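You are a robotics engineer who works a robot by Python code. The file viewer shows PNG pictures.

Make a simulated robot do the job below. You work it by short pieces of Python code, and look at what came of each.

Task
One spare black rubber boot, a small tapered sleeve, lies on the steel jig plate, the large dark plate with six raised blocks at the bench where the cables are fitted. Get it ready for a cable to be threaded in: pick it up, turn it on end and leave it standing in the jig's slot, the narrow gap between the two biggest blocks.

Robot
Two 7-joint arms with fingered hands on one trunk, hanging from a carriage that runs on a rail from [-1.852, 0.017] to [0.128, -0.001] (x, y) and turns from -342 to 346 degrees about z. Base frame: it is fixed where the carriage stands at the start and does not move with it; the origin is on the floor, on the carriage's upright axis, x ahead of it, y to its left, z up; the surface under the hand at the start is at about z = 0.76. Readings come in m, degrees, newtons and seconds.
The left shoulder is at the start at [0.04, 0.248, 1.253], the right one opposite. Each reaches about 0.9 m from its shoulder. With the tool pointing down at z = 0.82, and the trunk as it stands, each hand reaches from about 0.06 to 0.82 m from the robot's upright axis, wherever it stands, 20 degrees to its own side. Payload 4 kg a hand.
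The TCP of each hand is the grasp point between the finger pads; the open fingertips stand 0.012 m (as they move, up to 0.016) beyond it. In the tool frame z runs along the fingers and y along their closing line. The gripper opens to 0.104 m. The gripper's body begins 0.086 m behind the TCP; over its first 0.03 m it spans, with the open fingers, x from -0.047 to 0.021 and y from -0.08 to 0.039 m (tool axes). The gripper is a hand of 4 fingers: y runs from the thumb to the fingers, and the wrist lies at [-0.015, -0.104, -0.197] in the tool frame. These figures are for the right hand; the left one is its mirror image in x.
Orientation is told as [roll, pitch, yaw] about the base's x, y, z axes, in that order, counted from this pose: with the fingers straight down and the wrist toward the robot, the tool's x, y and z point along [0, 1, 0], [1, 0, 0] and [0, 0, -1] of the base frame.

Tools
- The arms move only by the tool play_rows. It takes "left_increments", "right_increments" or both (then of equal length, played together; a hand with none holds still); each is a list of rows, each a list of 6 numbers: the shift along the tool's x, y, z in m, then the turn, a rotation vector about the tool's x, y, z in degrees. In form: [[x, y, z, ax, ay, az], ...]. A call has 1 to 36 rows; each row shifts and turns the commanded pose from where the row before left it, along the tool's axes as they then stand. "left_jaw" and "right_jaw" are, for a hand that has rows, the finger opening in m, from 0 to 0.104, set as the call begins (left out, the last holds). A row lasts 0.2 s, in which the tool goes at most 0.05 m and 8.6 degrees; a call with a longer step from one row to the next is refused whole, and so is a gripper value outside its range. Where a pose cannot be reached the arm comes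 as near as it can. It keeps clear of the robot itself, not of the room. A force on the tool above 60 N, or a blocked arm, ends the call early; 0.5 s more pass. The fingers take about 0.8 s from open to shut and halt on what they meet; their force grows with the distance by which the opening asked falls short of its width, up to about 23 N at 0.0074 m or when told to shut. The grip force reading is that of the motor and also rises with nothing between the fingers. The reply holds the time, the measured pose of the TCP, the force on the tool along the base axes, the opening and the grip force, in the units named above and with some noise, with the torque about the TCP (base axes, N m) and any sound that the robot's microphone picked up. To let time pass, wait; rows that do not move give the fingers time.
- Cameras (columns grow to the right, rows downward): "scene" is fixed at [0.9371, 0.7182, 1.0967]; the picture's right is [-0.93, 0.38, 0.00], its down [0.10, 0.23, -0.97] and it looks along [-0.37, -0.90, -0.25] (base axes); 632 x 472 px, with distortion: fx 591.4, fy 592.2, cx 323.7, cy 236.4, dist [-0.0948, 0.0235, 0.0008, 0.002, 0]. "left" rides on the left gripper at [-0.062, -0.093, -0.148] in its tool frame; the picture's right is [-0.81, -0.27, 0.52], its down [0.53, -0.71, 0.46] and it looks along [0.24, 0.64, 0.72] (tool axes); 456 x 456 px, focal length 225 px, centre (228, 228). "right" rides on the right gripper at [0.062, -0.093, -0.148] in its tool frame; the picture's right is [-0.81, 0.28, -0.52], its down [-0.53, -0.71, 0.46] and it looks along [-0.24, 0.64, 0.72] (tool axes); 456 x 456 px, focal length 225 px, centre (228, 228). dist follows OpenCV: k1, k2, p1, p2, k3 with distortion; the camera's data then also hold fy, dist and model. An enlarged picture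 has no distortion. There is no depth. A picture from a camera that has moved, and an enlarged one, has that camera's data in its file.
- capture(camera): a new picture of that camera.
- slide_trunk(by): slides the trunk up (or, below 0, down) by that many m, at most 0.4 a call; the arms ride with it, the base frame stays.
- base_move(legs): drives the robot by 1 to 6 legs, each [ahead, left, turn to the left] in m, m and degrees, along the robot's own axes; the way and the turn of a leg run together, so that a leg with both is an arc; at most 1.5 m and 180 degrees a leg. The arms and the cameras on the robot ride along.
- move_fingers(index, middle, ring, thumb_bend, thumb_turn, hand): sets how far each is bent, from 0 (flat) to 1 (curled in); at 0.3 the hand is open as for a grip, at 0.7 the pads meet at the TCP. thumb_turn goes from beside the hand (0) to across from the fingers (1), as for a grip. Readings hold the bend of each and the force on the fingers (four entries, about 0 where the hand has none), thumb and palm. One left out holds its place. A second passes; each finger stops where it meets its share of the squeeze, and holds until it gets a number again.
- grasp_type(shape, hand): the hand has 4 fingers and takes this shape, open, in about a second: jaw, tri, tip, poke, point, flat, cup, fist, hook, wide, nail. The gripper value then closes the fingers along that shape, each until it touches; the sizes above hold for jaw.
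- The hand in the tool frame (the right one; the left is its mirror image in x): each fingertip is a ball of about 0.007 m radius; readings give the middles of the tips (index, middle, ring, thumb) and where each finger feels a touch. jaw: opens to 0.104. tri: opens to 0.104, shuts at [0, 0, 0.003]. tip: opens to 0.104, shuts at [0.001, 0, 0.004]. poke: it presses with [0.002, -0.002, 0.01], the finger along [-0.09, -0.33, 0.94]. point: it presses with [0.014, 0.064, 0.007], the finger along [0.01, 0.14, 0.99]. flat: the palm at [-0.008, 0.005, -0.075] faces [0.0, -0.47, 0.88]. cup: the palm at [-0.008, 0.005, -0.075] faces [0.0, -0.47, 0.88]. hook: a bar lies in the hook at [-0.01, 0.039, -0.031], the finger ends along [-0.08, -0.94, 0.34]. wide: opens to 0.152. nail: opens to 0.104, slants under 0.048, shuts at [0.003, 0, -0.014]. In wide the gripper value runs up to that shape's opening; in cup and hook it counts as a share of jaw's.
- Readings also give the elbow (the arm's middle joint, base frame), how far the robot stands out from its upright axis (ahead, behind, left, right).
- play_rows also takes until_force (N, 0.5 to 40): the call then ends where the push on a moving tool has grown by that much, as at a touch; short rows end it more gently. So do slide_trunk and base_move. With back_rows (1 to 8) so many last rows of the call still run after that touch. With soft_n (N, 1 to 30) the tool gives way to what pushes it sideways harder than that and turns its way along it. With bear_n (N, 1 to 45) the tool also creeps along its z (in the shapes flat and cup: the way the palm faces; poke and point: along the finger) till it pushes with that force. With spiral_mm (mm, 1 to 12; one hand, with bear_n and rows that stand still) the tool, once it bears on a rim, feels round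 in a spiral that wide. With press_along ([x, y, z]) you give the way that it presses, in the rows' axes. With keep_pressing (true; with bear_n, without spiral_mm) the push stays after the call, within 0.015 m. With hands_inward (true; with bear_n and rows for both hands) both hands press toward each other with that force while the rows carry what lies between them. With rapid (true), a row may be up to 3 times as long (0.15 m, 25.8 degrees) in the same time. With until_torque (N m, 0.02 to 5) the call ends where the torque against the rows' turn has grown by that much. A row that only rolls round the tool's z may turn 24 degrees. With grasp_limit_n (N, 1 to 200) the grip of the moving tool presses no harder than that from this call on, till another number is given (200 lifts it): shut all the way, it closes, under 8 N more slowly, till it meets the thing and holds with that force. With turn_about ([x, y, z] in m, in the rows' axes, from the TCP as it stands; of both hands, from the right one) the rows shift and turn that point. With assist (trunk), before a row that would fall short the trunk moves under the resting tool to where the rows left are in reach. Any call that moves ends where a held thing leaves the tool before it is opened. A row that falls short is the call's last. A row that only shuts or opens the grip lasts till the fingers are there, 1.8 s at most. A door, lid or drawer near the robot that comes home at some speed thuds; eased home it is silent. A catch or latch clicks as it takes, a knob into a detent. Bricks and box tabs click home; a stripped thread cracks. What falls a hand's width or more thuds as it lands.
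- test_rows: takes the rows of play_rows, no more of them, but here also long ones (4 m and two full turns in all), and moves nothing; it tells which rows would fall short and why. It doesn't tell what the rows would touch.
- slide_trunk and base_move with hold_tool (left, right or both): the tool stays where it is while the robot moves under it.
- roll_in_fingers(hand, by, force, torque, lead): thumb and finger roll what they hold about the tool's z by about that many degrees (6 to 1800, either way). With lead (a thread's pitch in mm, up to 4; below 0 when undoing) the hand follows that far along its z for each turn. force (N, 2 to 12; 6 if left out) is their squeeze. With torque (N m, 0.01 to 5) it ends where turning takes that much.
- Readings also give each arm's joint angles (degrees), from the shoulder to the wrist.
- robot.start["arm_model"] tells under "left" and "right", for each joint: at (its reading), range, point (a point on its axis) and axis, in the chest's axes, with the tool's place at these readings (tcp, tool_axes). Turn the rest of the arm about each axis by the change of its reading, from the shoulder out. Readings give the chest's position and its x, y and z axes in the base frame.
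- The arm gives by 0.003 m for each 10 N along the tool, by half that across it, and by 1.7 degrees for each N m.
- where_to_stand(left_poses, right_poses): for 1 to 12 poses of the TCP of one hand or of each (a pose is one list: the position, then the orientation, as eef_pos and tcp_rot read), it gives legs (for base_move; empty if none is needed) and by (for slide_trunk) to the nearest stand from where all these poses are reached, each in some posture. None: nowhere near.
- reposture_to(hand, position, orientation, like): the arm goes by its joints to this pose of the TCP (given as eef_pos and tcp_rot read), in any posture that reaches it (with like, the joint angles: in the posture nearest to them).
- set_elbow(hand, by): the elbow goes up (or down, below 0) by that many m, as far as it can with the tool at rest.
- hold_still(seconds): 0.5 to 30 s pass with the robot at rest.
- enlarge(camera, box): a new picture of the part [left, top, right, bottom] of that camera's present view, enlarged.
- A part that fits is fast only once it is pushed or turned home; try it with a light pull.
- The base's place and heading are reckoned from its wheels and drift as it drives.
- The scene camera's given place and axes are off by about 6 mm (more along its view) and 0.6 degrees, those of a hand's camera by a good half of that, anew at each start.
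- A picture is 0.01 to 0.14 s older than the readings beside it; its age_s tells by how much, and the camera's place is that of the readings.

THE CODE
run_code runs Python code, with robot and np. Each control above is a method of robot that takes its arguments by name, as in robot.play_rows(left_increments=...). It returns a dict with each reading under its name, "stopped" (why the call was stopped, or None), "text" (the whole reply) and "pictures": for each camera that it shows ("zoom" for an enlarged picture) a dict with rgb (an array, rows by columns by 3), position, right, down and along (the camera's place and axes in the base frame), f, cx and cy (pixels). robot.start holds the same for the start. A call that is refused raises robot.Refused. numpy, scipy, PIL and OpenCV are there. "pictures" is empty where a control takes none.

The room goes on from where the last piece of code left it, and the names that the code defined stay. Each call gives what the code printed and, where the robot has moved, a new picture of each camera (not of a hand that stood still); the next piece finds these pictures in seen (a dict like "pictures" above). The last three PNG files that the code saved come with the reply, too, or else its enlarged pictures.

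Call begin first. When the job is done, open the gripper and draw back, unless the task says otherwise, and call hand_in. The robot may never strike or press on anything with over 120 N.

Request:
begin()

```text
The code runs in /workdir/runs/start0.
clock: 0.0
left_eef_pos: [0.5123, 0.2404, 0.9865]
left_tcp_rot: [-0.1, 0.0, 0.0]
left_ft_force: [-0.1, -0.2, -0.6]
left_ft_torque: [0.02, -0.03, -0.01]
left_gripper_width: 0.1035
left_finger_force: 0.1
left_shape: jaw
left_bend: [0.3, 0.3, 0.3, 0.3, 0.97]
left_finger forces: [0.0, 0.0, 0.0, 0.0, 0.1, 0.1]
left_fingertips: [[-0.0065, 0.058, 0.0025], [0.011, 0.0592, 0.0049], [0.0277, 0.0604, 0.0001], [0.0005, -0.0589, 0.0012]]
left_joint angles: [29.2, 51.3, -32.4, 123.5, 35.7, -84.3, 45.5]
left_elbow: [0.1671, 0.4924, 1.0774]
right_eef_pos: [0.616, -0.1573, 1.0685]
right_tcp_rot: [0.0, 0.0, 0.0]
right_ft_force: [-0.7, -0.6, -0.3]
right_ft_torque: [0.01, -0.01, 0.02]
right_gripper_width: 0.1037
right_finger_force: 0.1
right_shape: jaw
right_bend: [0.3, 0.3, 0.3, 0.3, 0.97]
right_finger forces: [0.0, 0.0, 0.0, 0.0, 0.0, 0.0]
right_fingertips: [[0.0067, 0.0581, 0.0029], [-0.0109, 0.0596, 0.0045], [-0.0284, 0.059, 0.0], [0.0, -0.0594, 0.0022]]
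right_joint angles: [77.0, 42.2, -71.9, 101.0, -128.4, 79.9, -123.7]
right_elbow: [0.2962, -0.4444, 1.2055]
trunk travel left (down, up): [-0.375, 0.388]
robot x, y, heading: [-0.0029, 0.0027, 0.1]
stands out: [0.692, 0.094, 0.573, 0.522]
chest position: [0.0007, -0.0007, 1.2528]
chest axes: [[1.0, 0.0, 0.0], [0.0, 1.0, 0.0], [0.0, 0.0, 1.0]]
at 0 s; pictures: scene, right, left
```

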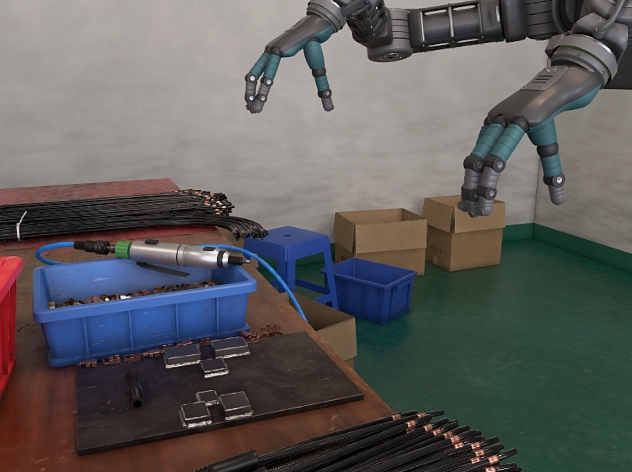

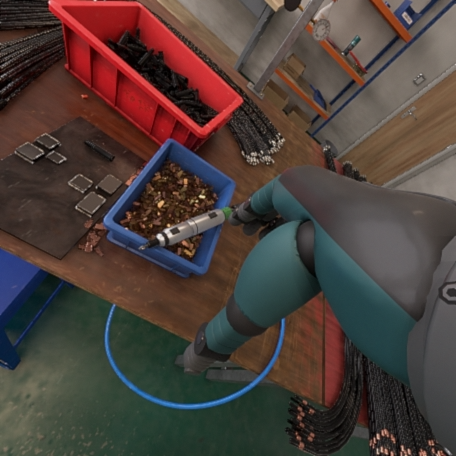

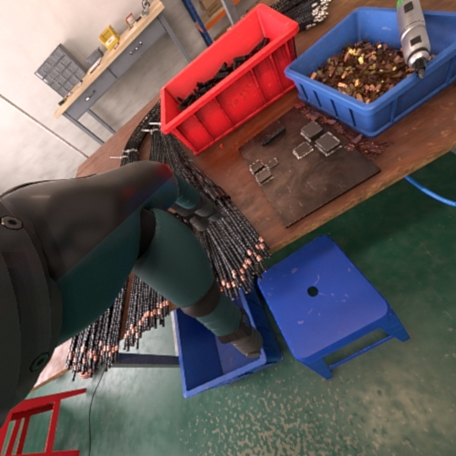

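```python
print(robot.start.keys())
for k,v in robot.start['pictures'].items():
    print(k,{a:b for a,b in v.items() if a!='rgb'})
a=robot.enlarge(camera='scene',box=[100,320,280,455])
print({k:v for k,v in a['pictures']['zoom'].items() if k!='rgb'})
b=robot.enlarge(camera='left',box=[230,95,360,225])
c=robot.enlarge(camera='right',box=[0,110,130,240])
print(robot.start['arm_model'])
```

```text
dict_keys(['stopped', 'text', 'clock', 'left_eef_pos', 'left_tcp_rot', 'left_ft_force', 'left_ft_torque', 'left_gripper_width', 'left_finger_force', 'left_shape', 'left_bend', 'left_finger forces', 'left_fingertips', 'left_joint angles', 'left_elbow', 'right_eef_pos', 'right_tcp_rot', 'right_ft_force', 'right_ft_torque', 'right_gripper_width', 'right_finger_force', 'right_shape', 'right_bend', 'right_finger forces', 'right_fingertips', 'right_joint angles', 'right_elbow', 'trunk travel left (down, up)', 'robot x, y, heading', 'stands out', 'chest position', 'chest axes', 'pictures', 'arm_model'])
scene {'position': array([0.9371, 0.7182, 1.0967]), 'right': array([-0.9251,  0.3798,  0.    ]), 'down': array([ 0.0958,  0.2333, -0.9677]), 'along': array([-0.3675, -0.8952, -0.2522]), 'f': 591.4, 'cx': 323.7, 'cy': 236.4, 'fy': 592.2, 'dist': array([-0.0948,  0.0235,  0.0008,  0.002 ,  0.    ]), 'model': 'radial', 'age_s': 0.081}
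right {'position': array([ 0.5221, -0.0961,  1.2163]), 'right': array([ 0.2758, -0.8102,  0.5172]), 'down': array([-0.7121, -0.5336, -0.4561]), 'along': array([ 0.6456, -0.2425, -0.7241]), 'f': 224.8, 'cx': 228.0, 'cy': 228.0, 'age_s': 0.021}
left {'position': array([0.4211, 0.1783, 1.1343]), 'right': array([-0.2743, -0.8106, -0.5174]), 'down': array([-0.714 ,  0.5321, -0.4551]), 'along': array([ 0.6441,  0.2446, -0.7247]), 'f': 224.8, 'cx': 228.0, 'cy': 228.0, 'age_s': 0.031}
{'position': array([0.9371, 0.7182, 1.0967]), 'right': array([-0.9251,  0.3798,  0.    ]), 'down': array([ 0.0958,  0.2333, -0.9677]), 'along': array([-0.3675, -0.8952, -0.2522]), 'f': 1987.9, 'cx': 776.7, 'cy': -281.4, 'age_s': 0.081}
{'left': {'at': [29.18, 51.28, -32.37, 123.48, 35.66, -84.31, 45.53], 'range': [[-66.0, 170.0], [-23.0, 147.0], [-147.0, 147.0], [2.0, 144.0], [-164.0, 164.0], [-115.0, 115.0], [-172.0, 172.0]], 'point': [[0.04, 0.1765, 0.0], [0.04, 0.2483, 0.0], [0.0697, 0.3242, -0.0531], [0.1679, 0.4911, -0.1757], [0.2611, 0.4256, -0.1506], [0.4085, 0.256, -0.0693], [0.4416, 0.256, -0.1132]], 'axis': [[0.0, -1.0, 0.0], [0.8731, 0.0, 0.4876], [-0.3049, -0.7803, 0.5461], [-0.1462, -0.5282, -0.8364], [-0.6168, 0.7097, -0.3404], [-0.5697, -0.7009, -0.4291], [-0.6016, 0.0, 0.7988]], 'slides': [False, False, False, False, False, False, False], 'tcp': [0.5129, 0.241, -0.2665], 'tool_axes': [[-0.0004, 1.0, -0.0003], [1.0, 0.0004, -0.0003], [-0.0003, -0.0003, -1.0]]}, 'right': {'at': [77.04, 42.24, -71.89, 100.98, -128.35, 79.86, -123.73], 'range': [[-66.0, 170.0], [-23.0, 147.0], [-147.0, 147.0], [2.0, 144.0], [-164.0, 164.0], [-115.0, 115.0], [-172.0, 172.0]], 'point': [[0.04, -0.1765, 0.0], [0.04, -0.2483, 0.0], [0.1102, -0.3137, -0.0161], [0.2954, -0.4448, -0.0489], [0.3822, -0.3688, -0.0318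], [0.5118, -0.1731, 0.0132], [0.5449, -0.1731, -0.0307]], 'axis': [[0.0, -1.0, 0.0], [-0.2242, 0.0, -0.9745], [0.7214, -0.6723, -0.166], [0.0095, -0.2301, 0.9731], [0.5423, 0.8188, 0.1884], [-0.6647, 0.5552, -0.4999], [0.6014, 0.0006, -0.799]], 'slides': [False, False, False, False, False, False, False], 'tcp': [0.6162, -0.158, -0.1841], 'tool_axes': [[-0.0005, 1.0, 0.0004], [1.0, 0.0005, -0.0006], [-0.0006, 0.0004, -1.0]]}}
at 0 s; pictures: 002_zoom.png, 003_zoom.png, 004_zoom.png
```

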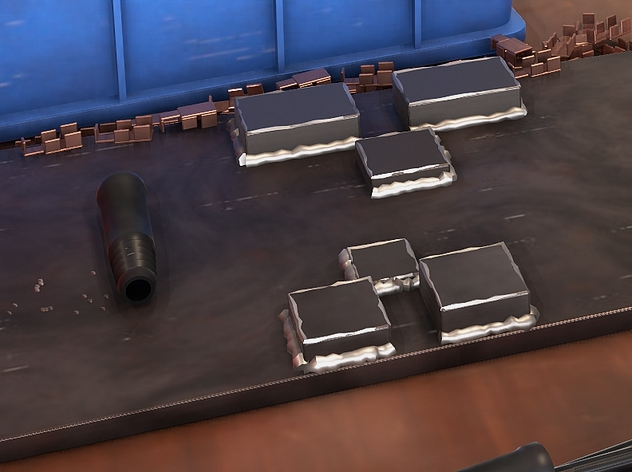

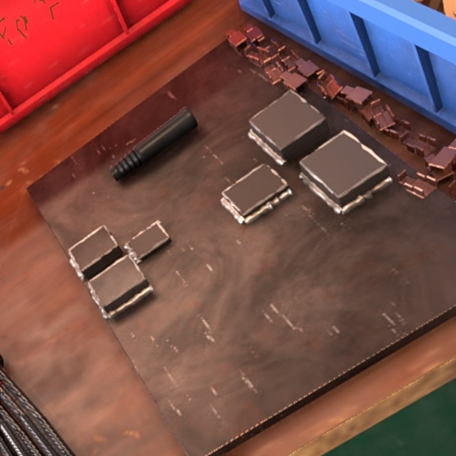

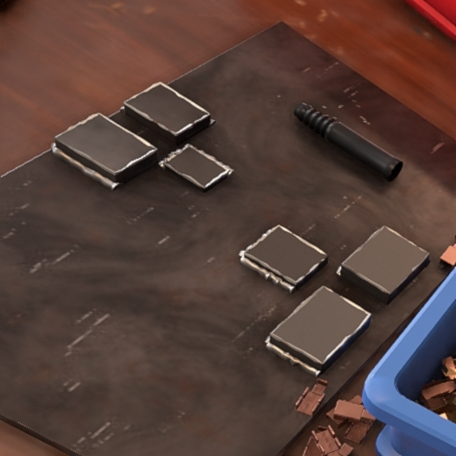

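```python
import cv2
from PIL import Image
from scipy.spatial.transform import Rotation as Rot
np.set_printoptions(precision=4,suppress=True)
A=a['pictures']['zoom'];B=b['pictures']['zoom'];C=c['pictures']['zoom']
def ray(p,uv):
    d=np.array(p['along'])+np.array(p['right'])*(uv[0]-p['cx'])/p['f']+np.array(p['down'])*(uv[1]-p['cy'])/p.get('fy',p['f'])
    return np.array(p['position']),d/np.linalg.norm(d)
def tri(*obs):
    M=np.zeros((3,3));v=np.zeros(3);rs=[]
    for p,uv in obs:
        o,d=ray(p,uv);P=np.eye(3)-np.outer(d,d);M+=P;v+=P@o;rs.append((o,P))
    x=np.linalg.solve(M,v)
    return x,np.array([np.linalg.norm(P@(x-o)) for o,P in rs])
def onz(p,uv,z):
    o,d=ray(p,uv);return o+d*(z-o[2])/d[2]
def proj(p,X):
    d=np.array(X)-p['position'];z=d@p['along']
    return np.array([p['cx']+p['f']*(d@p['right'])/z,p['cy']+p.get('fy',p['f'])*(d@p['down'])/z])
for n,p in zip('ABC',(A,B,C)):
    print(n,{k:v for k,v in p.items() if k!='rgb'})
print('narrow',tri((A,(138,289)),(B,(115,173)),(C,(300,111))))
print('wide',tri((A,(121,190)),(B,(191,117)),(C,(395,170))))
# big block 1 (further from robot)
print('b1',tri((A,(236,98)),(B,(292,90)),(C,(428,254))))
print('b1',tri((A,(246,131)),(B,(249,122)),(C,(385,226))))
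print('b1',tri((A,(359,113)),(B,(281,152)),(C,(341,265))))
print('b1',tri((A,(345,83)),(B,(325,119)),(C,(388,294))))
print('b2',tri((A,(393,72)),(B,(345,131)),(C,(370,315))))
print('b2',tri((A,(409,102)),(B,(300,162)),(C,(323,287))))
print('b2',tri((A,(519,86)),(B,(338,199)),(C,(270,336))))
print('b2',tri((A,(501,57)),(B,(387,164)),(C,(323,365))))
print('plate corner',tri((B,(27,188)),(C,(281,22))))
for n,box in [('scene',[150,325,260,385])]:
    a2=robot.enlarge(camera=n,box=box)
b2=robot.enlarge(camera='left',box=[290,112,350,172])
a3=robot.enlarge(camera='scene',box=[105,360,175,415])
```

```text
A {'position': array([0.9371, 0.7182, 1.0967]), 'right': array([-0.9251,  0.3798,  0.    ]), 'down': array([ 0.0958,  0.2333, -0.9677]), 'along': array([-0.3675, -0.8952, -0.2522]), 'f': 1987.9, 'cx': 776.7, 'cy': -281.4, 'age_s': 0.081}
B {'position': array([0.4211, 0.1783, 1.1343]), 'right': array([-0.2743, -0.8106, -0.5174]), 'down': array([-0.714 ,  0.5321, -0.4551]), 'along': array([ 0.6441,  0.2446, -0.7247]), 'f': 788.5, 'cx': -7.0, 'cy': 466.5, 'age_s': 0.031}
C {'position': array([ 0.5221, -0.0961,  1.2163]), 'right': array([ 0.2758, -0.8102,  0.5172]), 'down': array([-0.7121, -0.5336, -0.4561]), 'along': array([ 0.6456, -0.2425, -0.7241]), 'f': 788.5, 'cx': 799.8, 'cy': 413.9, 'age_s': 0.021}
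narrow (array([0.9061, 0.1396, 0.7746]), array([0.005 , 0.0067, 0.0091]))
wide (array([0.9062, 0.0763, 0.7758]), array([0.0046, 0.005 , 0.0077]))
b1 (array([0.8609, 0.024 , 0.7786]), array([0.0051, 0.0056, 0.0086]))
b1 (array([0.8614, 0.054 , 0.7785]), array([0.0052, 0.0045, 0.0082]))
b1 (array([0.8206, 0.0542, 0.7779]), array([0.0063, 0.0043, 0.0091]))
b1 (array([0.8208, 0.0244, 0.7776]), array([0.0056, 0.0054, 0.0092]))
b2 (array([0.8019, 0.0229, 0.778 ]), array([0.0062, 0.0053, 0.0097]))
b2 (array([0.8018, 0.0518, 0.7783]), array([0.0064, 0.005 , 0.0098]))
b2 (array([0.7597, 0.052 , 0.7772]), array([0.0072, 0.0046, 0.0106]))
b2 (array([0.7599, 0.0223, 0.7773]), array([0.0063, 0.0055, 0.0101]))
plate corner (array([0.9438, 0.1905, 0.7862]), array([0.0014, 0.0014]))
at 0 s; pictures: 005_zoom.png, 006_zoom.png, 007_zoom.png
```

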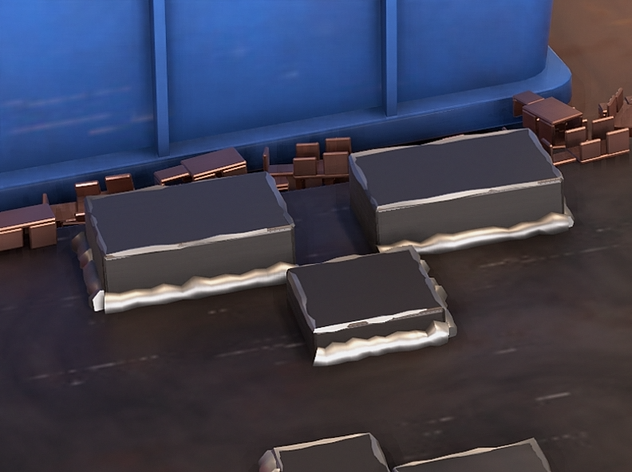

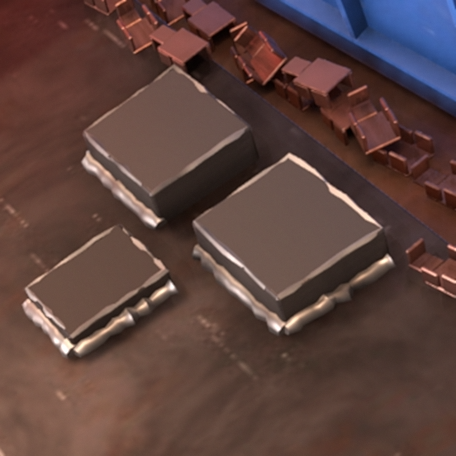

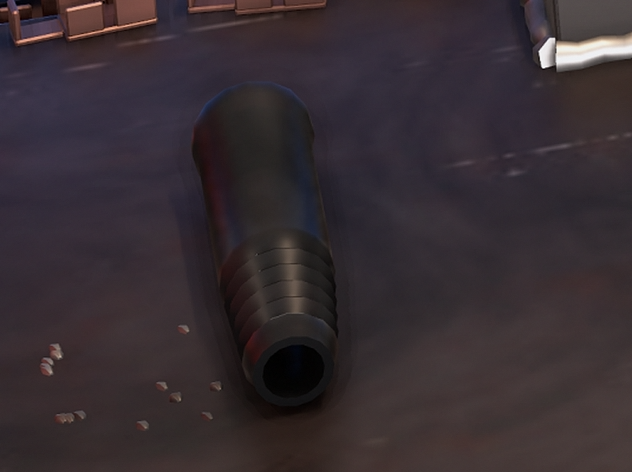

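```python
R0=np.array([[0,1,0],[1,0,0],[0,0,-1.]]).T
def rpy2R(r): return Rot.from_euler('xyz',r,degrees=True).as_matrix()@R0
def R2rpy(R): return Rot.from_matrix(R@R0.T).as_euler('xyz',degrees=True)
def show(r,h='left'):
    print('stopped',r['stopped'])
    for k in ['eef_pos','tcp_rot','ft_force','ft_torque','gripper_width','finger_force','bend','finger forces','fingertips','joint angles','elbow']:
        print(' ',k,r.get(h+'_'+k))
for al in (35,45):
  for yaw in (-90,-110,-130):
    w=robot.where_to_stand(left_poses=[[0.906,0.115,0.775,-al,0,0],[0.811,0.038,0.81,90-al,0,yaw]])
    print(al,yaw,w['text'] if isinstance(w,dict) else w)
r=robot.grasp_type(shape='tip',hand='left');show(r)
z1=robot.enlarge(camera='scene',box=[400,40,632,240])
r=robot.play_rows(left_increments=[[0]*6]*5,left_jaw=0.03);show(r)
z2=robot.enlarge(camera='scene',box=[400,40,632,240])
print(r['text'])
```

```text
35 -90 legs: [[0.1251, -0.0011, 0.0], [0.0, 0.0, -30.0]]
by: -0.2
35 -110 legs: [[0.1251, -0.0011, 0.0], [0.0, 0.0, -30.0]]
by: -0.2
35 -130 legs: [[0.1251, -0.0011, 0.0], [0.0, 0.0, -30.0]]
by: -0.2
45 -90 legs: [[0.1251, -0.0011, 0.0], [0.0, 0.0, -30.0]]
by: -0.2
45 -110 legs: [[0.1251, -0.0011, 0.0], [0.0, 0.0, -30.0]]
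by: -0.2
45 -130 legs: [[0.1251, -0.0011, 0.0], [0.0, 0.0, -30.0]]
by: -0.2
stopped None
  eef_pos [0.5123, 0.2404, 0.9866]
  tcp_rot [-0.1, 0.0, 0.0]
  ft_force [0.0, 0.7, -0.5]
  ft_torque [0.0, -0.03, -0.03]
  gripper_width 0.1033
  finger_force 0.0
  bend [0.31, 0.9, 0.93, 0.3, 0.97]
  finger forces [0.1, 0.0, 0.1, 0.0, 0.0, 0.0]
  fingertips [[-0.0009, 0.058, 0.0028], [0.0091, -0.0038, -0.0431], [0.0251, -0.0082, -0.0514], [0.0005, -0.0589, 0.0012]]
  joint angles [29.2, 51.3, -32.4, 123.5, 35.7, -84.3, 45.5]
  elbow [0.1671, 0.4924, 1.0774]
stopped None
  eef_pos [0.5123, 0.2404, 0.9865]
  tcp_rot [-0.1, 0.0, 0.0]
  ft_force [-0.4, -0.5, 0.1]
  ft_torque [0.04, 0.0, -0.01]
  gripper_width 0.03
  finger_force 0.1
  bend [0.58, 0.93, 0.95, 0.58, 1.0]
  finger forces [0.0, 0.0, 0.0, 0.0, 0.0, 0.0]
  fingertips [[-0.0001, 0.0218, 0.004], [0.01, -0.0044, -0.0475], [0.0248, -0.0069, -0.0545], [-0.0007, -0.0228, 0.003]]
  joint angles [29.2, 51.3, -32.4, 123.5, 35.7, -84.3, 45.5]
  elbow [0.1671, 0.4924, 1.0774]
clock: 3.2
left_eef_pos: [0.5123, 0.2404, 0.9865]
left_tcp_rot: [-0.1, 0.0, 0.0]
left_ft_force: [-0.4, -0.5, 0.1]
left_mean force: [0.02, -0.02, -0.19]
left_ft_torque: [0.04, 0.0, -0.01]
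left_gripper_width: 0.03
left_finger_force: 0.1
left_shape: tip
left_bend: [0.58, 0.93, 0.95, 0.58, 1.0]
left_finger forces: [0.0, 0.0, 0.0, 0.0, 0.0, 0.0]
left_fingertips: [[-0.0001, 0.0218, 0.004], [0.01, -0.0044, -0.0475], [0.0248, -0.0069, -0.0545], [-0.0007, -0.0228, 0.003]]
left_joint angles: [29.2, 51.3, -32.4, 123.5, 35.7, -84.3, 45.5]
left_elbow: [0.1671, 0.4924, 1.0774]
right_eef_pos: [0.616, -0.1573, 1.0685]
right_tcp_rot: [0.0, 0.0, 0.0]
right_ft_force: [-0.9, 0.3, -0.8]
right_mean force: [-0.09, -0.08, 0.03]
right_ft_torque: [0.02, -0.01, 0.03]
right_gripper_width: 0.1037
right_finger_force: 0.1
right_shape: jaw
right_bend: [0.3, 0.3, 0.3, 0.3, 0.97]
right_finger forces: [0.0, 0.0, 0.1, 0.0, 0.0, 0.0]
right_fingertips: [[0.0067, 0.0581, 0.0029], [-0.0109, 0.0596, 0.0045], [-0.0284, 0.059, 0.0], [0.0, -0.0594, 0.0022]]
right_joint angles: [77.0, 42.2, -71.9, 101.0, -128.4, 79.9, -123.7]
right_elbow: [0.2962, -0.4444, 1.2055]
left joints allow a turn about the tool's z of: [220.0, -110.0]
trunk travel left (down, up): [-0.375, 0.388]
robot x, y, heading: [-0.0029, 0.0027, 0.1]
stands out: [0.692, 0.094, 0.573, 0.522]
chest position: [0.0007, -0.0007, 1.2528]
chest axes: [[1.0, 0.0, 0.0], [0.0, 1.0, 0.0], [0.0, 0.0, 1.0]]
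at 3 s; pictures: scene, left, 015_zoom.png, 017_zoom.png
```

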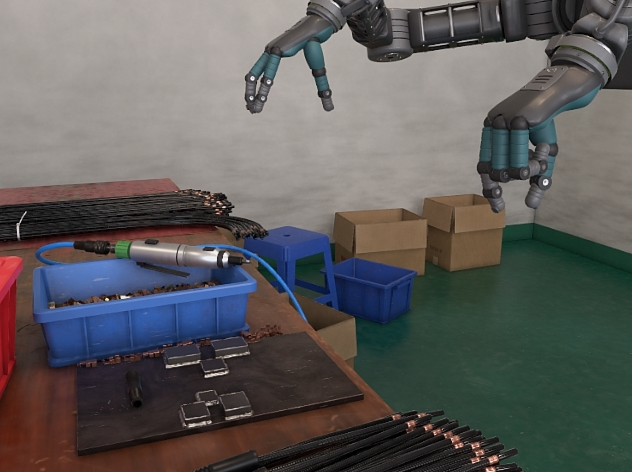

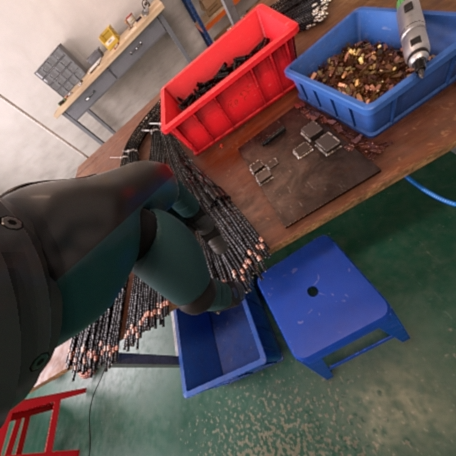

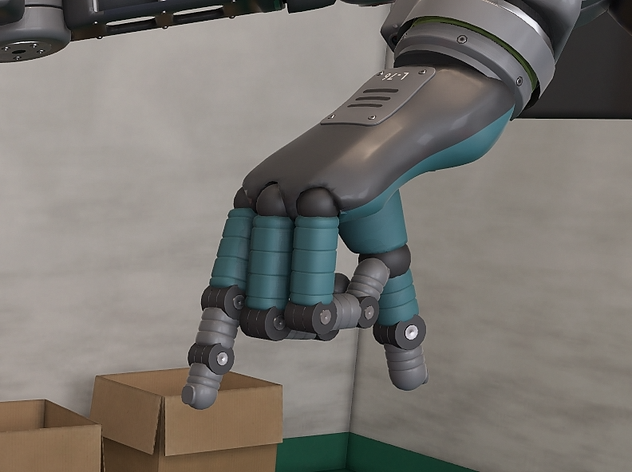

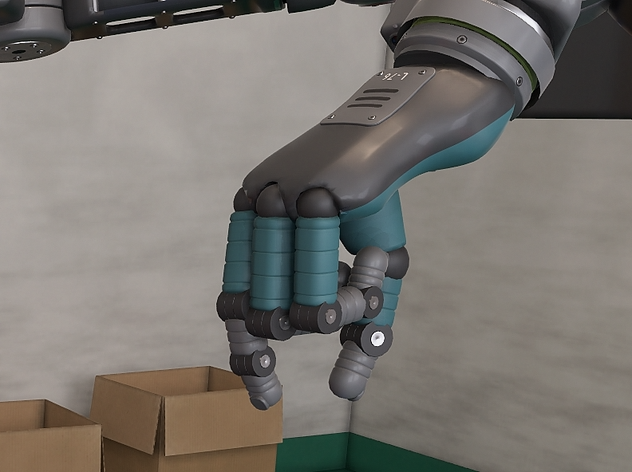

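```python
Z=z2['pictures']['zoom']
def ony(p,uv,y):
    o,d=ray(p,uv);return o+d*(y-o[1])/d[1]
tcp=np.array(r['left_eef_pos'])
for n,uv,xt in [('idx',(264,392),0),('th',(346,382),0),('ringPIP',(318,317),0.03),('midPIP',(266,324),0.012),('ringMCP',(316,205),0.035)]:
    print(n,R0.T@(ony(Z,uv,tcp[1]+xt)-tcp))
S0=robot.start['pictures']
L0,Rr0=S0['left'],S0['right']
print('blue rim corner near-left',tri((L0,(368,114)),(Rr0,(105,221))))
print('blue rim corner far-left',tri((L0,(287,69)),(Rr0,(170,139))))
print('red rim near-right',tri((L0,(297,29)),(Rr0,(203,135))))
print('red rim near-left',tri((L0,(162,129)),(Rr0,(68,1))))
print('tool tip',tri((L0,(421,77)),(Rr0,(140,248))))
print('plate corners',onz(L0,(287,227),0.768),onz(L0,(380,170),0.768),onz(L0,(238,149),0.768))
print('cable ends',onz(L0,(268,252),0.775),onz(L0,(225,195),0.775),onz(L0,(190,160),0.775))
AM=robot.start['arm_model']
def fk(h,q,chest,Rc,allp=False):
    m=AM[h];R=np.eye(3);t=np.zeros(3);pts=[]
    for i in range(7):
        p=np.array(m['point'][i]);ax=np.array(m['axis'][i]);ax=ax/np.linalg.norm(ax)
        pts.append(chest+Rc@(R@p+t))
        Ri=Rot.from_rotvec(ax*np.radians(q[i]-m['at'][i])).as_matrix()
        t=R@(p-Ri@p)+t;R=R@Ri
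    P=chest+Rc@(R@np.array(m['tcp'])+t);Rt=Rc@R@np.array(m['tool_axes']).T
    return (P,Rt,np.array(pts)) if allp else (P,Rt)
from scipy.optimize import least_squares
def ik(h,P,R,q0,chest,Rc,w=0.002):
    lo,hi=np.array(AM[h]['range']).T
    def f(q):
        p,Rt=fk(h,q,chest,Rc)
        return np.r_[(p-P)*10,Rot.from_matrix(Rt@R.T).as_rotvec(),w*np.radians(q-q0)]
    s=least_squares(f,np.clip(q0,lo+3.1,hi-3.1),bounds=(lo+3,hi-3))
    return s.x,np.linalg.norm(s.fun[:6])
q0=np.array(r['left_joint angles'])
for hd,dz in [(0,-0.1),(0,-0.2),(-15,-0.1),(-15,-0.2),(-30,-0.1),(-30,-0.2),(-45,-0.1),(-45,-0.2)]:
    chest=np.array([0.125,0,1.253+dz]);Rc=Rot.from_euler('z',hd,degrees=True).as_matrix()
    q=q0;print(hd,dz)
    for P,o in [([0.906,0.115,0.775],[-38,0,0]),([0.85,0.1,0.9],[0,0,-50]),([0.811,0.038,0.81],[52,0,-90]),([0.811,0.038,0.81],[52,0,-115])]:
        q,e=ik('left',np.array(P),rpy2R(o),q,chest,Rc)
        pts=fk('left',q,chest,Rc,True)[2]
        print('   ',np.round(q),round(e,3),'elb',pts[3],'wr',pts[5])
```

```text
idx [0.     0.0369 0.0103]
th [-0.     -0.0088  0.0091]
ringPIP [ 0.03    0.0364 -0.0273]
midPIP [ 0.012   0.0483 -0.0225]
ringMCP [ 0.035   0.0465 -0.0739]
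blue rim corner near-left (array([ 0.7196, -0.0128,  0.8404]), array([0.0018, 0.0018]))
blue rim corner far-left (array([ 0.9806, -0.0008,  0.8542]), array([0.0003, 0.0003]))
red rim near-right (array([ 1.0161, -0.059 ,  0.8943]), array([0.0001, 0.0001]))
red rim near-left (array([1.1136, 0.3451, 0.8912]), array([0.0051, 0.0051]))
tool tip (array([ 0.7037, -0.084 ,  0.8546]), array([0.0042, 0.0042]))
plate corners [0.6666 0.1909 0.768 ] [0.6671 0.0096 0.768 ] [0.9713 0.1917 0.768 ]
cable ends [0.6366 0.2436 0.775 ] [0.8365 0.2762 0.775 ] [1.073 0.337 0.775]
0 -0.1
    [ 61.   3. -17.  17.  60. -42.  -8.] 0.0 elb [0.4639 0.2542 1.0233] wr [0.8015 0.2482 0.9212]
    [ 63.  11. -35.  52.  55. -73. -30.] 0.0 elb [0.4632 0.2902 1.0285] wr [0.7943 0.1896 1.0972]
    [ 42.  24. -52.  82.  50. -34. -70.] 0.0 elb [0.385  0.3573 0.9388] wr [0.6648 0.1424 0.9432]
    [  43.   18.  -39.   67.   85.  -54. -123.] 0.0 elb [0.3967 0.3294 0.9387] wr [0.7226 0.1944 0.9432]
0 -0.2
    [ 58.  10. -25.  44.  55. -54.  15.] 0.0 elb [0.4519 0.2925 0.905 ] wr [0.8015 0.2482 0.9212]
    [ 72.  11. -37.  52.  59. -80. -26.] 0.0 elb [0.4789 0.2946 0.9789] wr [0.7943 0.1896 1.0972]
    [ 49.  26. -51.  90.  51. -44. -62.] 0.0 elb [0.4063 0.3717 0.872 ] wr [0.6648 0.1424 0.9432]
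    [  49.   22.  -40.   76.   83.  -58. -109.] 0.0 elb [0.4144 0.3495 0.8694] wr [0.7226 0.1944 0.9432]
-15 -0.1
    [ 37.  29. -19.  59.  60. -46.  17.] 0.0 elb [0.4566 0.32   0.9393] wr [0.8015 0.2482 0.9212]
    [ 51.  37. -32.  76.  62. -74. -18.] 0.0 elb [0.4924 0.3456 1.0022] wr [0.7943 0.1896 1.0972]
    [ 32.  46. -47.  97.  40. -31. -49.] 0.0 elb [0.4263 0.4019 0.9604] wr [0.6648 0.1424 0.9432]
    [  29.   39.  -30.   85.   88.  -47. -114.] 0.0 elb [0.4213 0.3778 0.9368] wr [0.7226 0.1944 0.9432]
-15 -0.2
    [ 40.  33. -18.  70.  57. -56.  28.] 0.0 elb [0.4665 0.3412 0.8612] wr [0.8015 0.2482 0.9212]
    [ 60.  36. -31.  76.  63. -84. -15.] 0.0 elb [0.5144 0.3378 0.9418] wr [0.7943 0.1896 1.0972]
    [ 39.  49. -43. 105.  46. -42. -48.] 0.0 elb [0.4428 0.4112 0.8888] wr [0.6648 0.1424 0.9432]
    [  36.   44.  -30.   94.   86.  -52. -101.] 0.0 elb [0.4416 0.3953 0.8713] wr [0.7226 0.1944 0.9432]
-30 -0.1
    [ 12.  44.  -0.  76.  64. -44.  25.] 0.0 elb [0.4648 0.3527 0.9326] wr [0.8015 0.2482 0.9212]
    [ 26.  58. -12.  92.  69. -71. -12.] 0.0 elb [0.5103 0.3792 1.0082] wr [0.7943 0.1896 1.0972]
    [  1.  60. -18. 110.  33. -28. -37.] 0.0 elb [0.45   0.4192 0.9848] wr [0.6648 0.1424 0.9432]
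    [  -1.   48.   -1.   99.   88.  -45. -112.] 0.0 elb [0.4288 0.3896 0.9356] wr [0.7226 0.1944 0.9432]
-30 -0.2
    [ 14.  48.   5.  86.  61. -56.  34.] 0.0 elb [0.4756 0.3634 0.8504] wr [0.8015 0.2482 0.9212]
    [ 38.  57.  -9.  92.  68. -85. -10.] 0.0 elb [0.5356 0.3598 0.9281] wr [0.7943 0.1896 1.0972]
    [  3.  67. -10. 118.  43. -38. -38.] 0.0 elb [0.4648 0.4323 0.9223] wr [0.6648 0.1424 0.9432]
    [  2.  56.   3. 107.  88. -50. -98.] 0.0 elb [0.4515 0.4091 0.8734] wr [0.7226 0.1944 0.9432]
-45 -0.1
    [-10.  34.  38.  86.  60. -54.  18.] 0.0 elb [0.4538 0.3013 0.8944] wr [0.8015 0.2482 0.9212]
    [-16.  55.  37. 103.  68. -76. -14.] 0.0 elb [0.5075 0.3606 0.9834] wr [0.7943 0.1896 1.0972]
    [-39.  47.  25. 119.  39. -29. -50.] 0.0 elb [0.4242 0.3991 0.9695] wr [0.6648 0.1424 0.9432]
    [ -29.   39.   33.  108.   89.  -50. -115.] 0.0 elb [0.4147 0.3659 0.9271] wr [0.7226 0.1944 0.9432]
-45 -0.2
    [ -4.  34.  45.  95.  54. -70.  24.] 0.0 elb [0.4737 0.2866 0.7965] wr [0.8015 0.2482 0.9212]
    [ -4.  59.  39. 103.  69. -90. -11.] 0.0 elb [0.5428 0.3406 0.9012] wr [0.7943 0.1896 1.0972]
    [-32.  42.  37. 128.  49. -48. -58.] 0.0 elb [0.4237 0.3815 0.8473] wr [0.6648 0.1424 0.9432]
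    [ -25.   41.   42.  116.   85.  -61. -102.] 0.0 elb [0.4333 0.3631 0.8323] wr [0.7226 0.1944 0.9432]
at 3 s; pictures: none, as the robot has not moved
```

```python
r=robot.base_move(legs=[[0.12,0,0],[0,0,-20]]);print(r['text'])
```

```text
clock: 5.7
left_eef_pos: [0.6843, 0.0482, 0.9866]
left_tcp_rot: [-0.1, -0.1, -20.2]
left_ft_force: [0.0, 0.9, -0.6]
left_ft_torque: [-0.01, 0.02, -0.02]
left_gripper_width: 0.03
left_finger_force: 0.0
left_shape: tip
left_bend: [0.58, 0.93, 0.95, 0.58, 1.0]
left_finger forces: [0.0, 0.0, 0.0, 0.0, 0.0, 0.0]
left_fingertips: [[-0.0001, 0.0218, 0.004], [0.01, -0.0044, -0.0475], [0.0248, -0.0069, -0.0545], [-0.0007, -0.0228, 0.003]]
left_joint angles: [29.2, 51.3, -32.4, 123.5, 35.7, -84.4, 45.5]
left_elbow: [0.4473, 0.4025, 1.08]
right_eef_pos: [0.6438, -0.3616, 1.0694]
right_tcp_rot: [0.2, -0.1, -20.2]
right_ft_force: [-0.1, 0.9, 0.0]
right_ft_torque: [0.02, 0.03, 0.01]
right_gripper_width: 0.1037
right_finger_force: 0.1
right_shape: jaw
right_bend: [0.3, 0.3, 0.3, 0.3, 0.97]
right_finger forces: [0.0, 0.0, 0.0, 0.0, 0.1, 0.0]
right_fingertips: [[0.0067, 0.0581, 0.0029], [-0.0109, 0.0596, 0.0045], [-0.0284, 0.059, 0.0], [0.0, -0.0594, 0.0022]]
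right_joint angles: [77.0, 42.3, -71.9, 101.0, -128.3, 79.8, -123.7]
right_elbow: [0.2418, -0.5193, 1.2039]
trunk travel left (down, up): [-0.375, 0.388]
robot x, y, heading: [0.1201, -0.0003, -20.4]
stands out: [0.692, 0.094, 0.574, 0.521]
chest position: [0.1197, -0.0003, 1.2518]
chest axes: [[0.9385, -0.3453, 0.0001], [0.3453, 0.9385, 0.0003], [-0.0002, -0.0002, 1.0]]
at 6 s; pictures: scene, right, left
```

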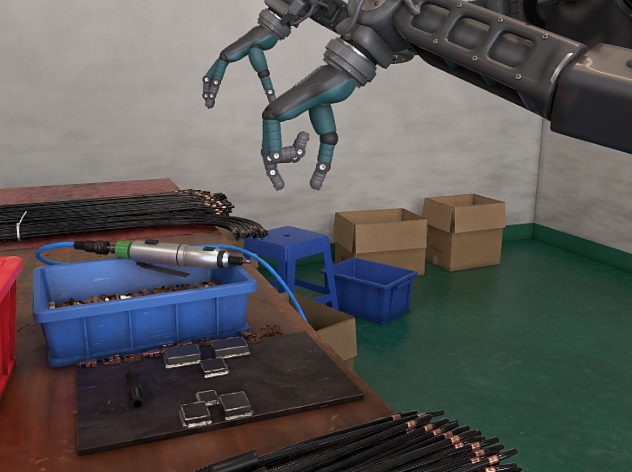

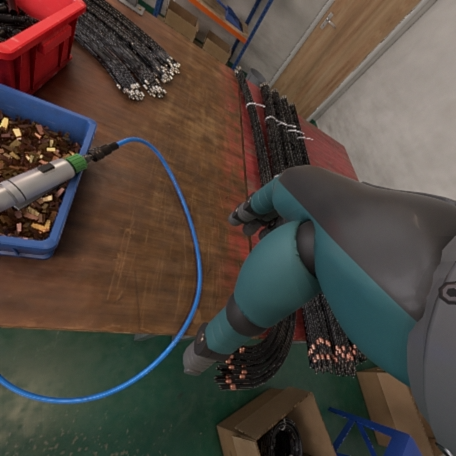

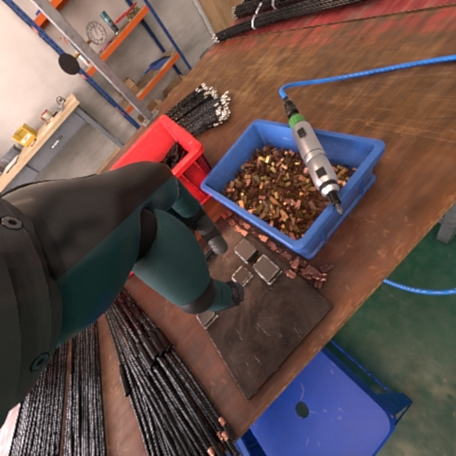

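```python
last=r
def pose(h='left',rr=None):
    rr=rr or last
    return np.array(rr[h+'_eef_pos']),rpy2R(rr[h+'_tcp_rot'])
def rows_to(P0,Rs,P,R,step=0.03,ang=7,n=None):
    rv=Rot.from_matrix(Rs.T@R).as_rotvec()
    n=n or int(max(1,np.ceil(np.linalg.norm(P-P0)/step),np.ceil(np.degrees(np.linalg.norm(rv))/ang)))
    rows=[];Rk=Rs
    for k in range(n):
        rows.append(list(Rk.T@(P-P0)/n)+list(np.degrees(rv)/n))
        Rk=Rk@Rot.from_rotvec(rv/n).as_matrix()
    return [[float(x) for x in row] for row in rows]
def go(P,o,h='left',step=0.03,ang=7,still=0,test=False,**kw):
    global last
    P0,Rs=pose(h);R=rpy2R(o) if np.size(o)==3 else o
    rows=rows_to(P0,Rs,np.array(P,float),R,step,ang)+[[0.]*6]*still
    if test: return robot.test_rows(**{h+'_increments':rows})
    last=robot.play_rows(**{h+'_increments':rows},**kw)
    print('go',last['stopped'],last[h+'_eef_pos'],last[h+'_tcp_rot'],'F',last[h+'_ft_force'],'w',last[h+'_gripper_width'],'q',last[h+'_joint angles'])
    return last
def zoom_at(cam,X,half,name=None):
    p=robot.capture(camera=cam)['pictures'][cam]
    u,v=proj(p,X);H,W=p['rgb'].shape[:2]
    hx=half*W/H
    u=np.clip(u,hx,W-hx);v=np.clip(v,half,H-half)
    z=robot.enlarge(camera=cam,box=[int(round(u-hx)),int(round(v-half)),int(round(u+hx)),int(round(v+half))])['pictures']['zoom']
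    if name: Image.fromarray(z['rgb']).save(name+'.png')
    return z
V={}
def view(name,X=(0.85,0.09,0.775),half=60,cam='left'):
    z=zoom_at(cam,np.array(X),half);V[name]=dict(z=z,pose=pose(cam if cam!='scene' else 'left'));return z
def savebig(name,img,k=2):
    Image.fromarray(cv2.resize(img,None,fx=k,fy=k,interpolation=cv2.INTER_CUBIC)).save(name+'.png')
go([0.70,0.16,0.96],[0,0,0],still=1)
last=robot.slide_trunk(by=-0.06);print(last['left_eef_pos'],last['right_eef_pos'])
view('v1',half=55);savebig('v1',V['v1']['z']['rgb'])
go([0.80,0.20,0.90],[-10,0,0],still=2)
view('v2',half=65);savebig('v2',V['v2']['z']['rgb'])
```

```text
go None [0.6981, 0.1603, 0.96] [0.2, -0.3, 0.2] F [0.3, -0.7, -0.8] w 0.03 q [13.6, 64.4, -21.4, 125.2, 33.4, -81.0, 61.4]
[0.6999, 0.1608, 0.9006] [0.6443, -0.3613, 1.009]
go None [0.7982, 0.1987, 0.8986] [-9.8, 0.3, -0.1] F [-0.3, -0.2, 0.5] w 0.03 q [18.4, 62.2, -17.7, 104.1, 46.5, -65.5, 47.1]
at 10 s; pictures: scene, right, left, v1.png, v2.png
```

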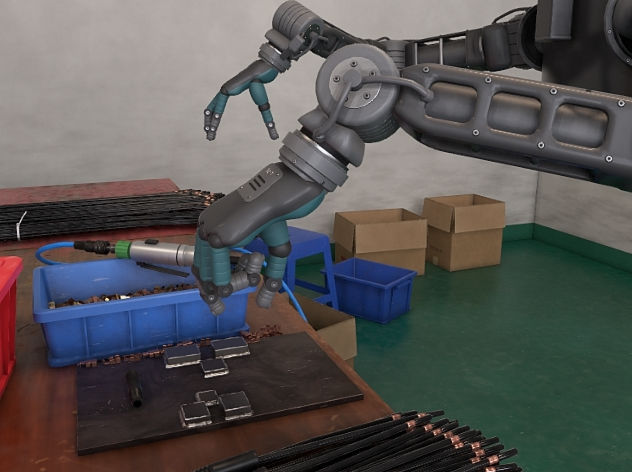

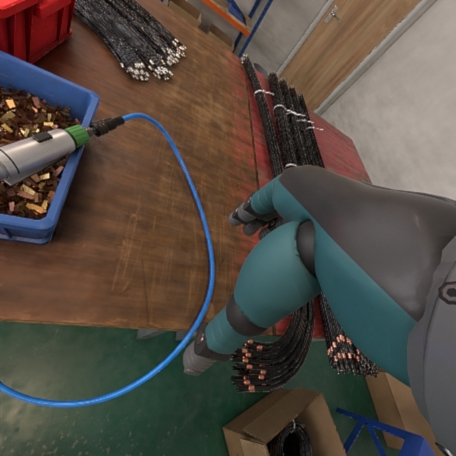

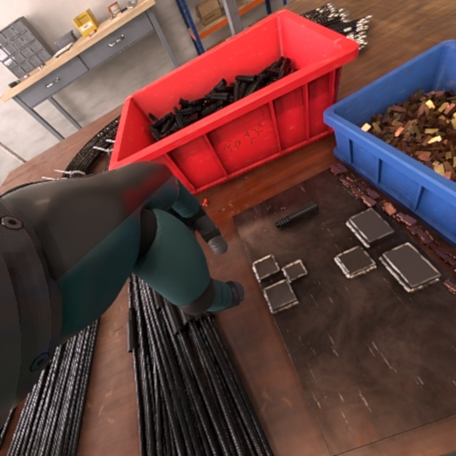

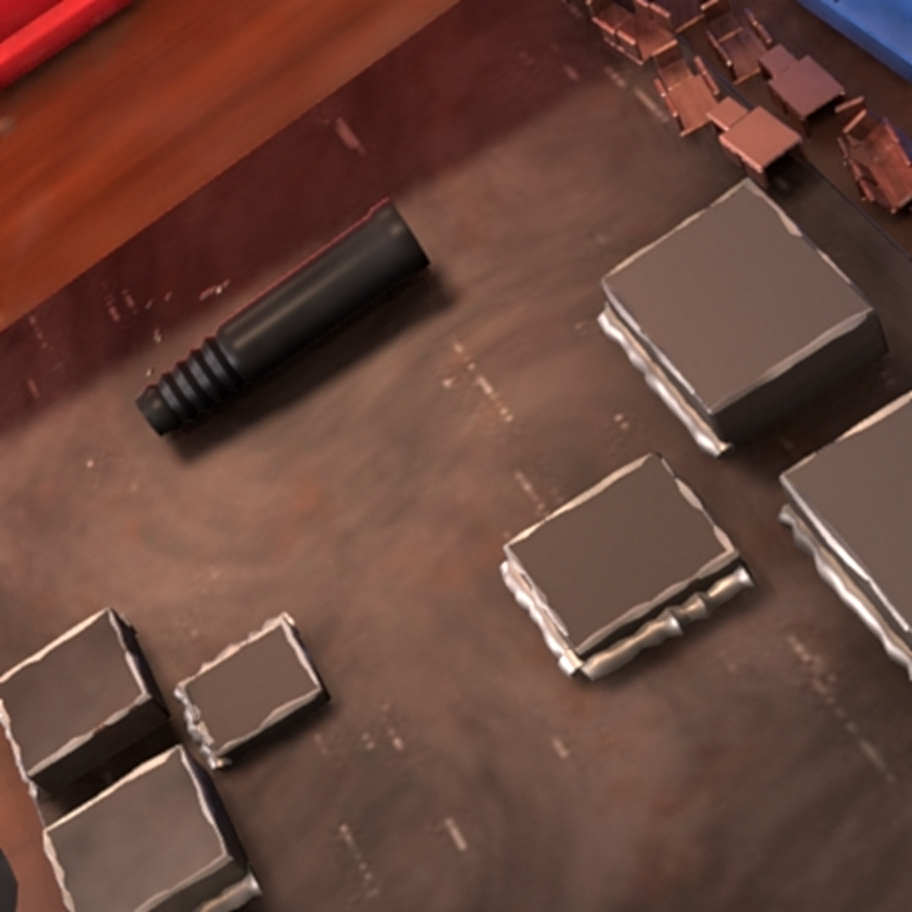

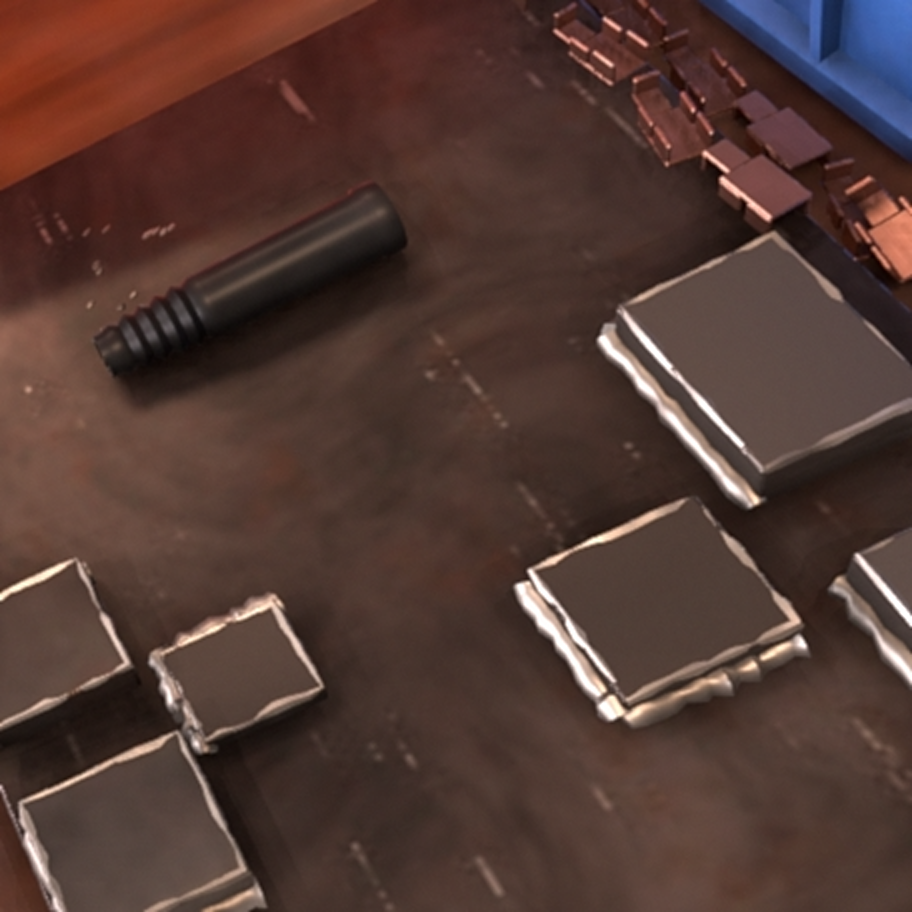

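```python
last=robot.hold_still(seconds=0.5);print(last['left_eef_pos'],last['left_tcp_rot'],V['v2']['pose'][0])
go([0.89,0.16,0.86],[-35,0,0],still=3)
view('v3',X=(0.85,0.07,0.775),half=95);savebig('v3',V['v3']['z']['rgb'])
V['s3']=dict(z=zoom_at('scene',pose()[0]+[0.01,0,-0.02],70),pose=pose(),tips=last['left_fingertips'])
go([0.82,0.13,0.90],[0,0,-50],still=3)
view('v4',X=(0.84,0.07,0.775),half=75);savebig('v4',V['v4']['z']['rgb'])
print(go([0.81,0.08,0.89],[55,0,-105],test=True)['text'])
```

```text
[0.7984, 0.1985, 0.8986] [-9.8, 0.3, -0.1] [0.7982 0.1987 0.8986]
go None [0.8902, 0.1599, 0.8614] [-35.3, 0.3, -0.1] F [0.0, -0.4, 0.3] w 0.03 q [27.8, 45.8, -16.3, 74.2, 66.0, -49.0, 25.8]
go None [0.8215, 0.1297, 0.8972] [0.3, 0.2, -49.9] F [-1.1, -0.1, -0.2] w 0.03 q [36.1, 51.8, -27.9, 87.7, 67.9, -66.0, -15.5]
every row is in reach
left fingertips at the last pose, as now bent (base frame): [[0.807, 0.058, 0.889], [0.779, 0.093, 0.925], [0.782, 0.095, 0.943], [0.818, 0.102, 0.889]]
at 14 s; pictures: scene, left, v3.png, v4.png
```

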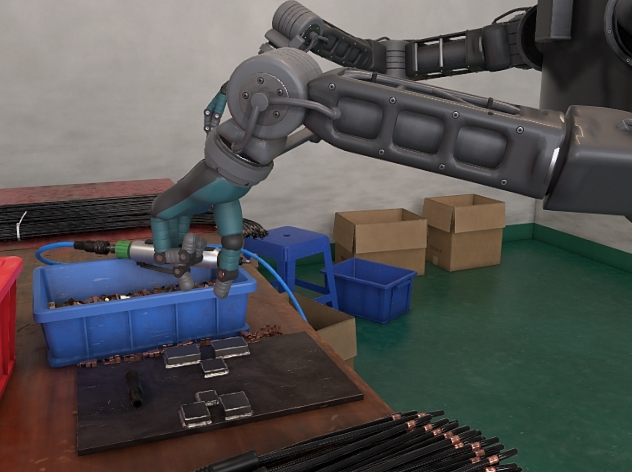

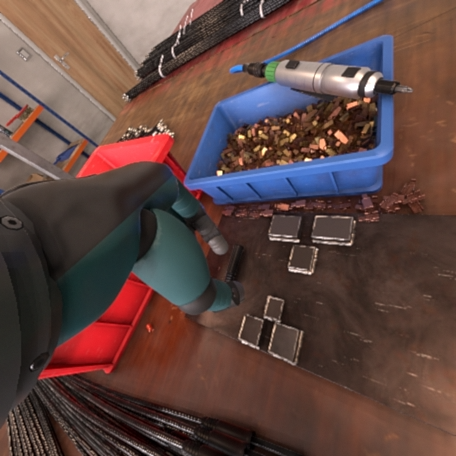

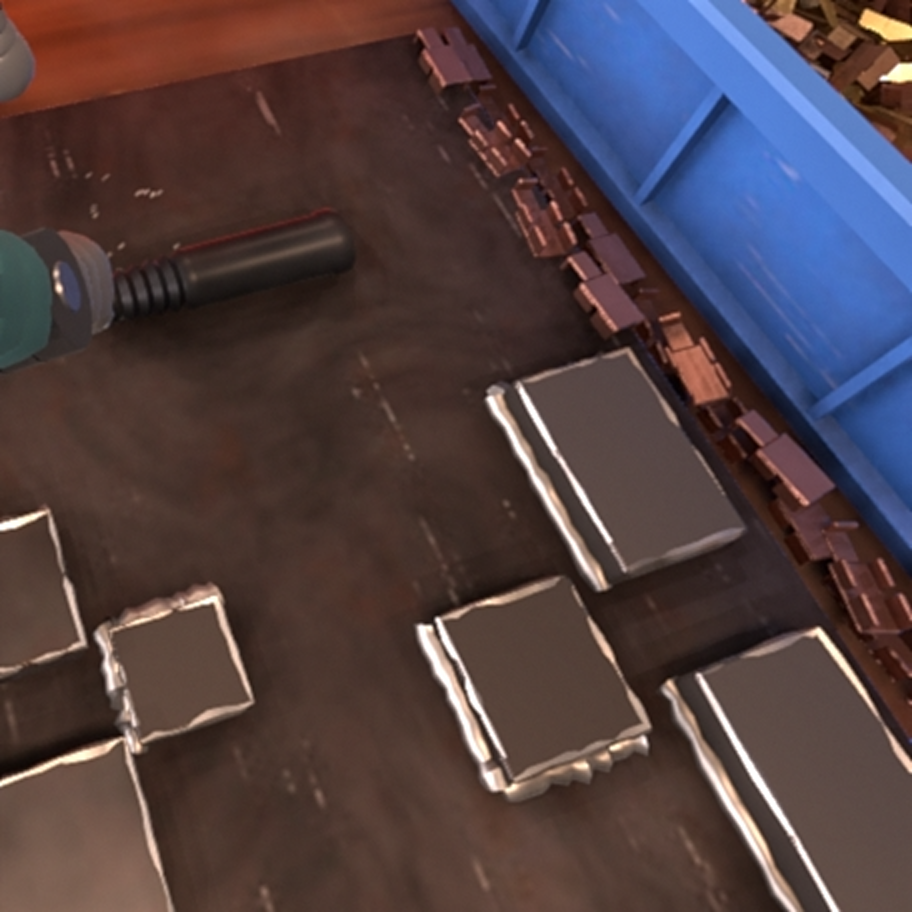

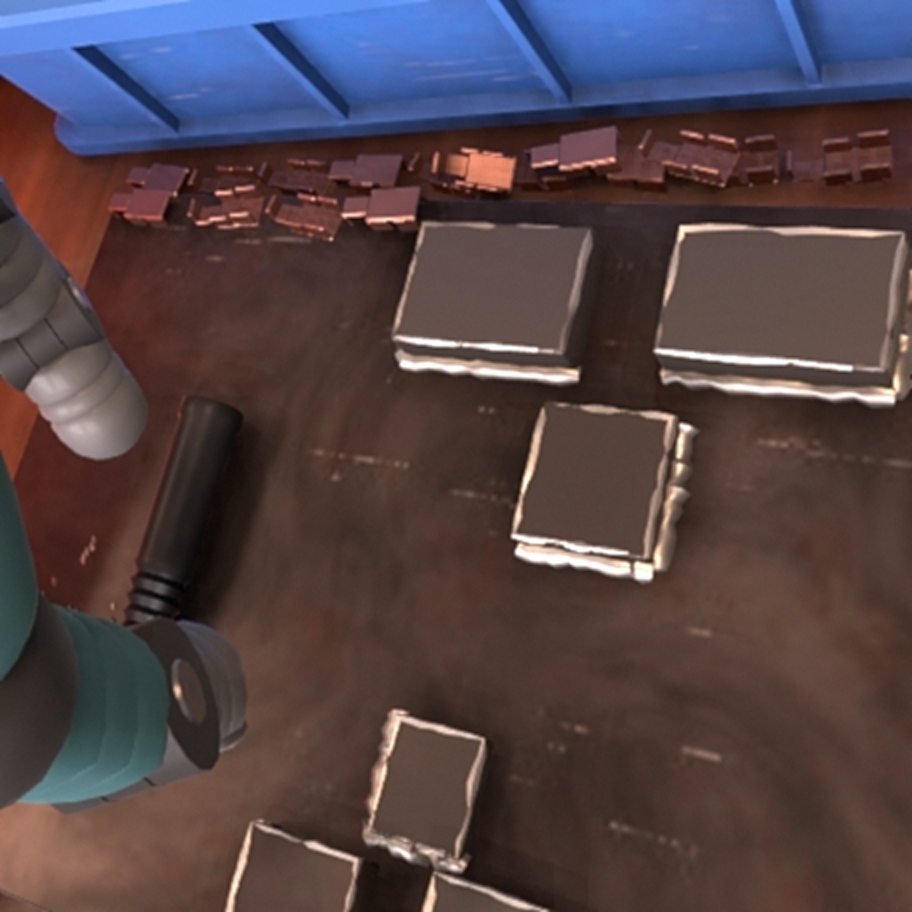

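```python
V['s4']=dict(z=zoom_at('scene',pose()[0]+[0.01,0,-0.02],70),pose=pose(),tips=last['left_fingertips'])
go([0.81,0.08,0.89],[55,0,-105],still=3)
view('v5',X=(0.84,0.07,0.775),half=75);savebig('v5',V['v5']['z']['rgb'])
V['s5']=dict(z=zoom_at('scene',pose()[0]+[0.01,0,-0.02],70),pose=pose(),tips=last['left_fingertips'])
savebig('s5',V['s5']['z']['rgb'],1.5);savebig('s3',V['s3']['z']['rgb'],1.5)
```

```text
go None [0.8097, 0.0803, 0.891] [55.2, -0.2, -104.9] F [0.2, 0.3, -0.2] w 0.03 q [18.8, 58.9, -28.0, 100.6, 85.7, -29.9, -96.1]
at 17 s; pictures: scene, left, v5.png, s5.png, s3.png
```

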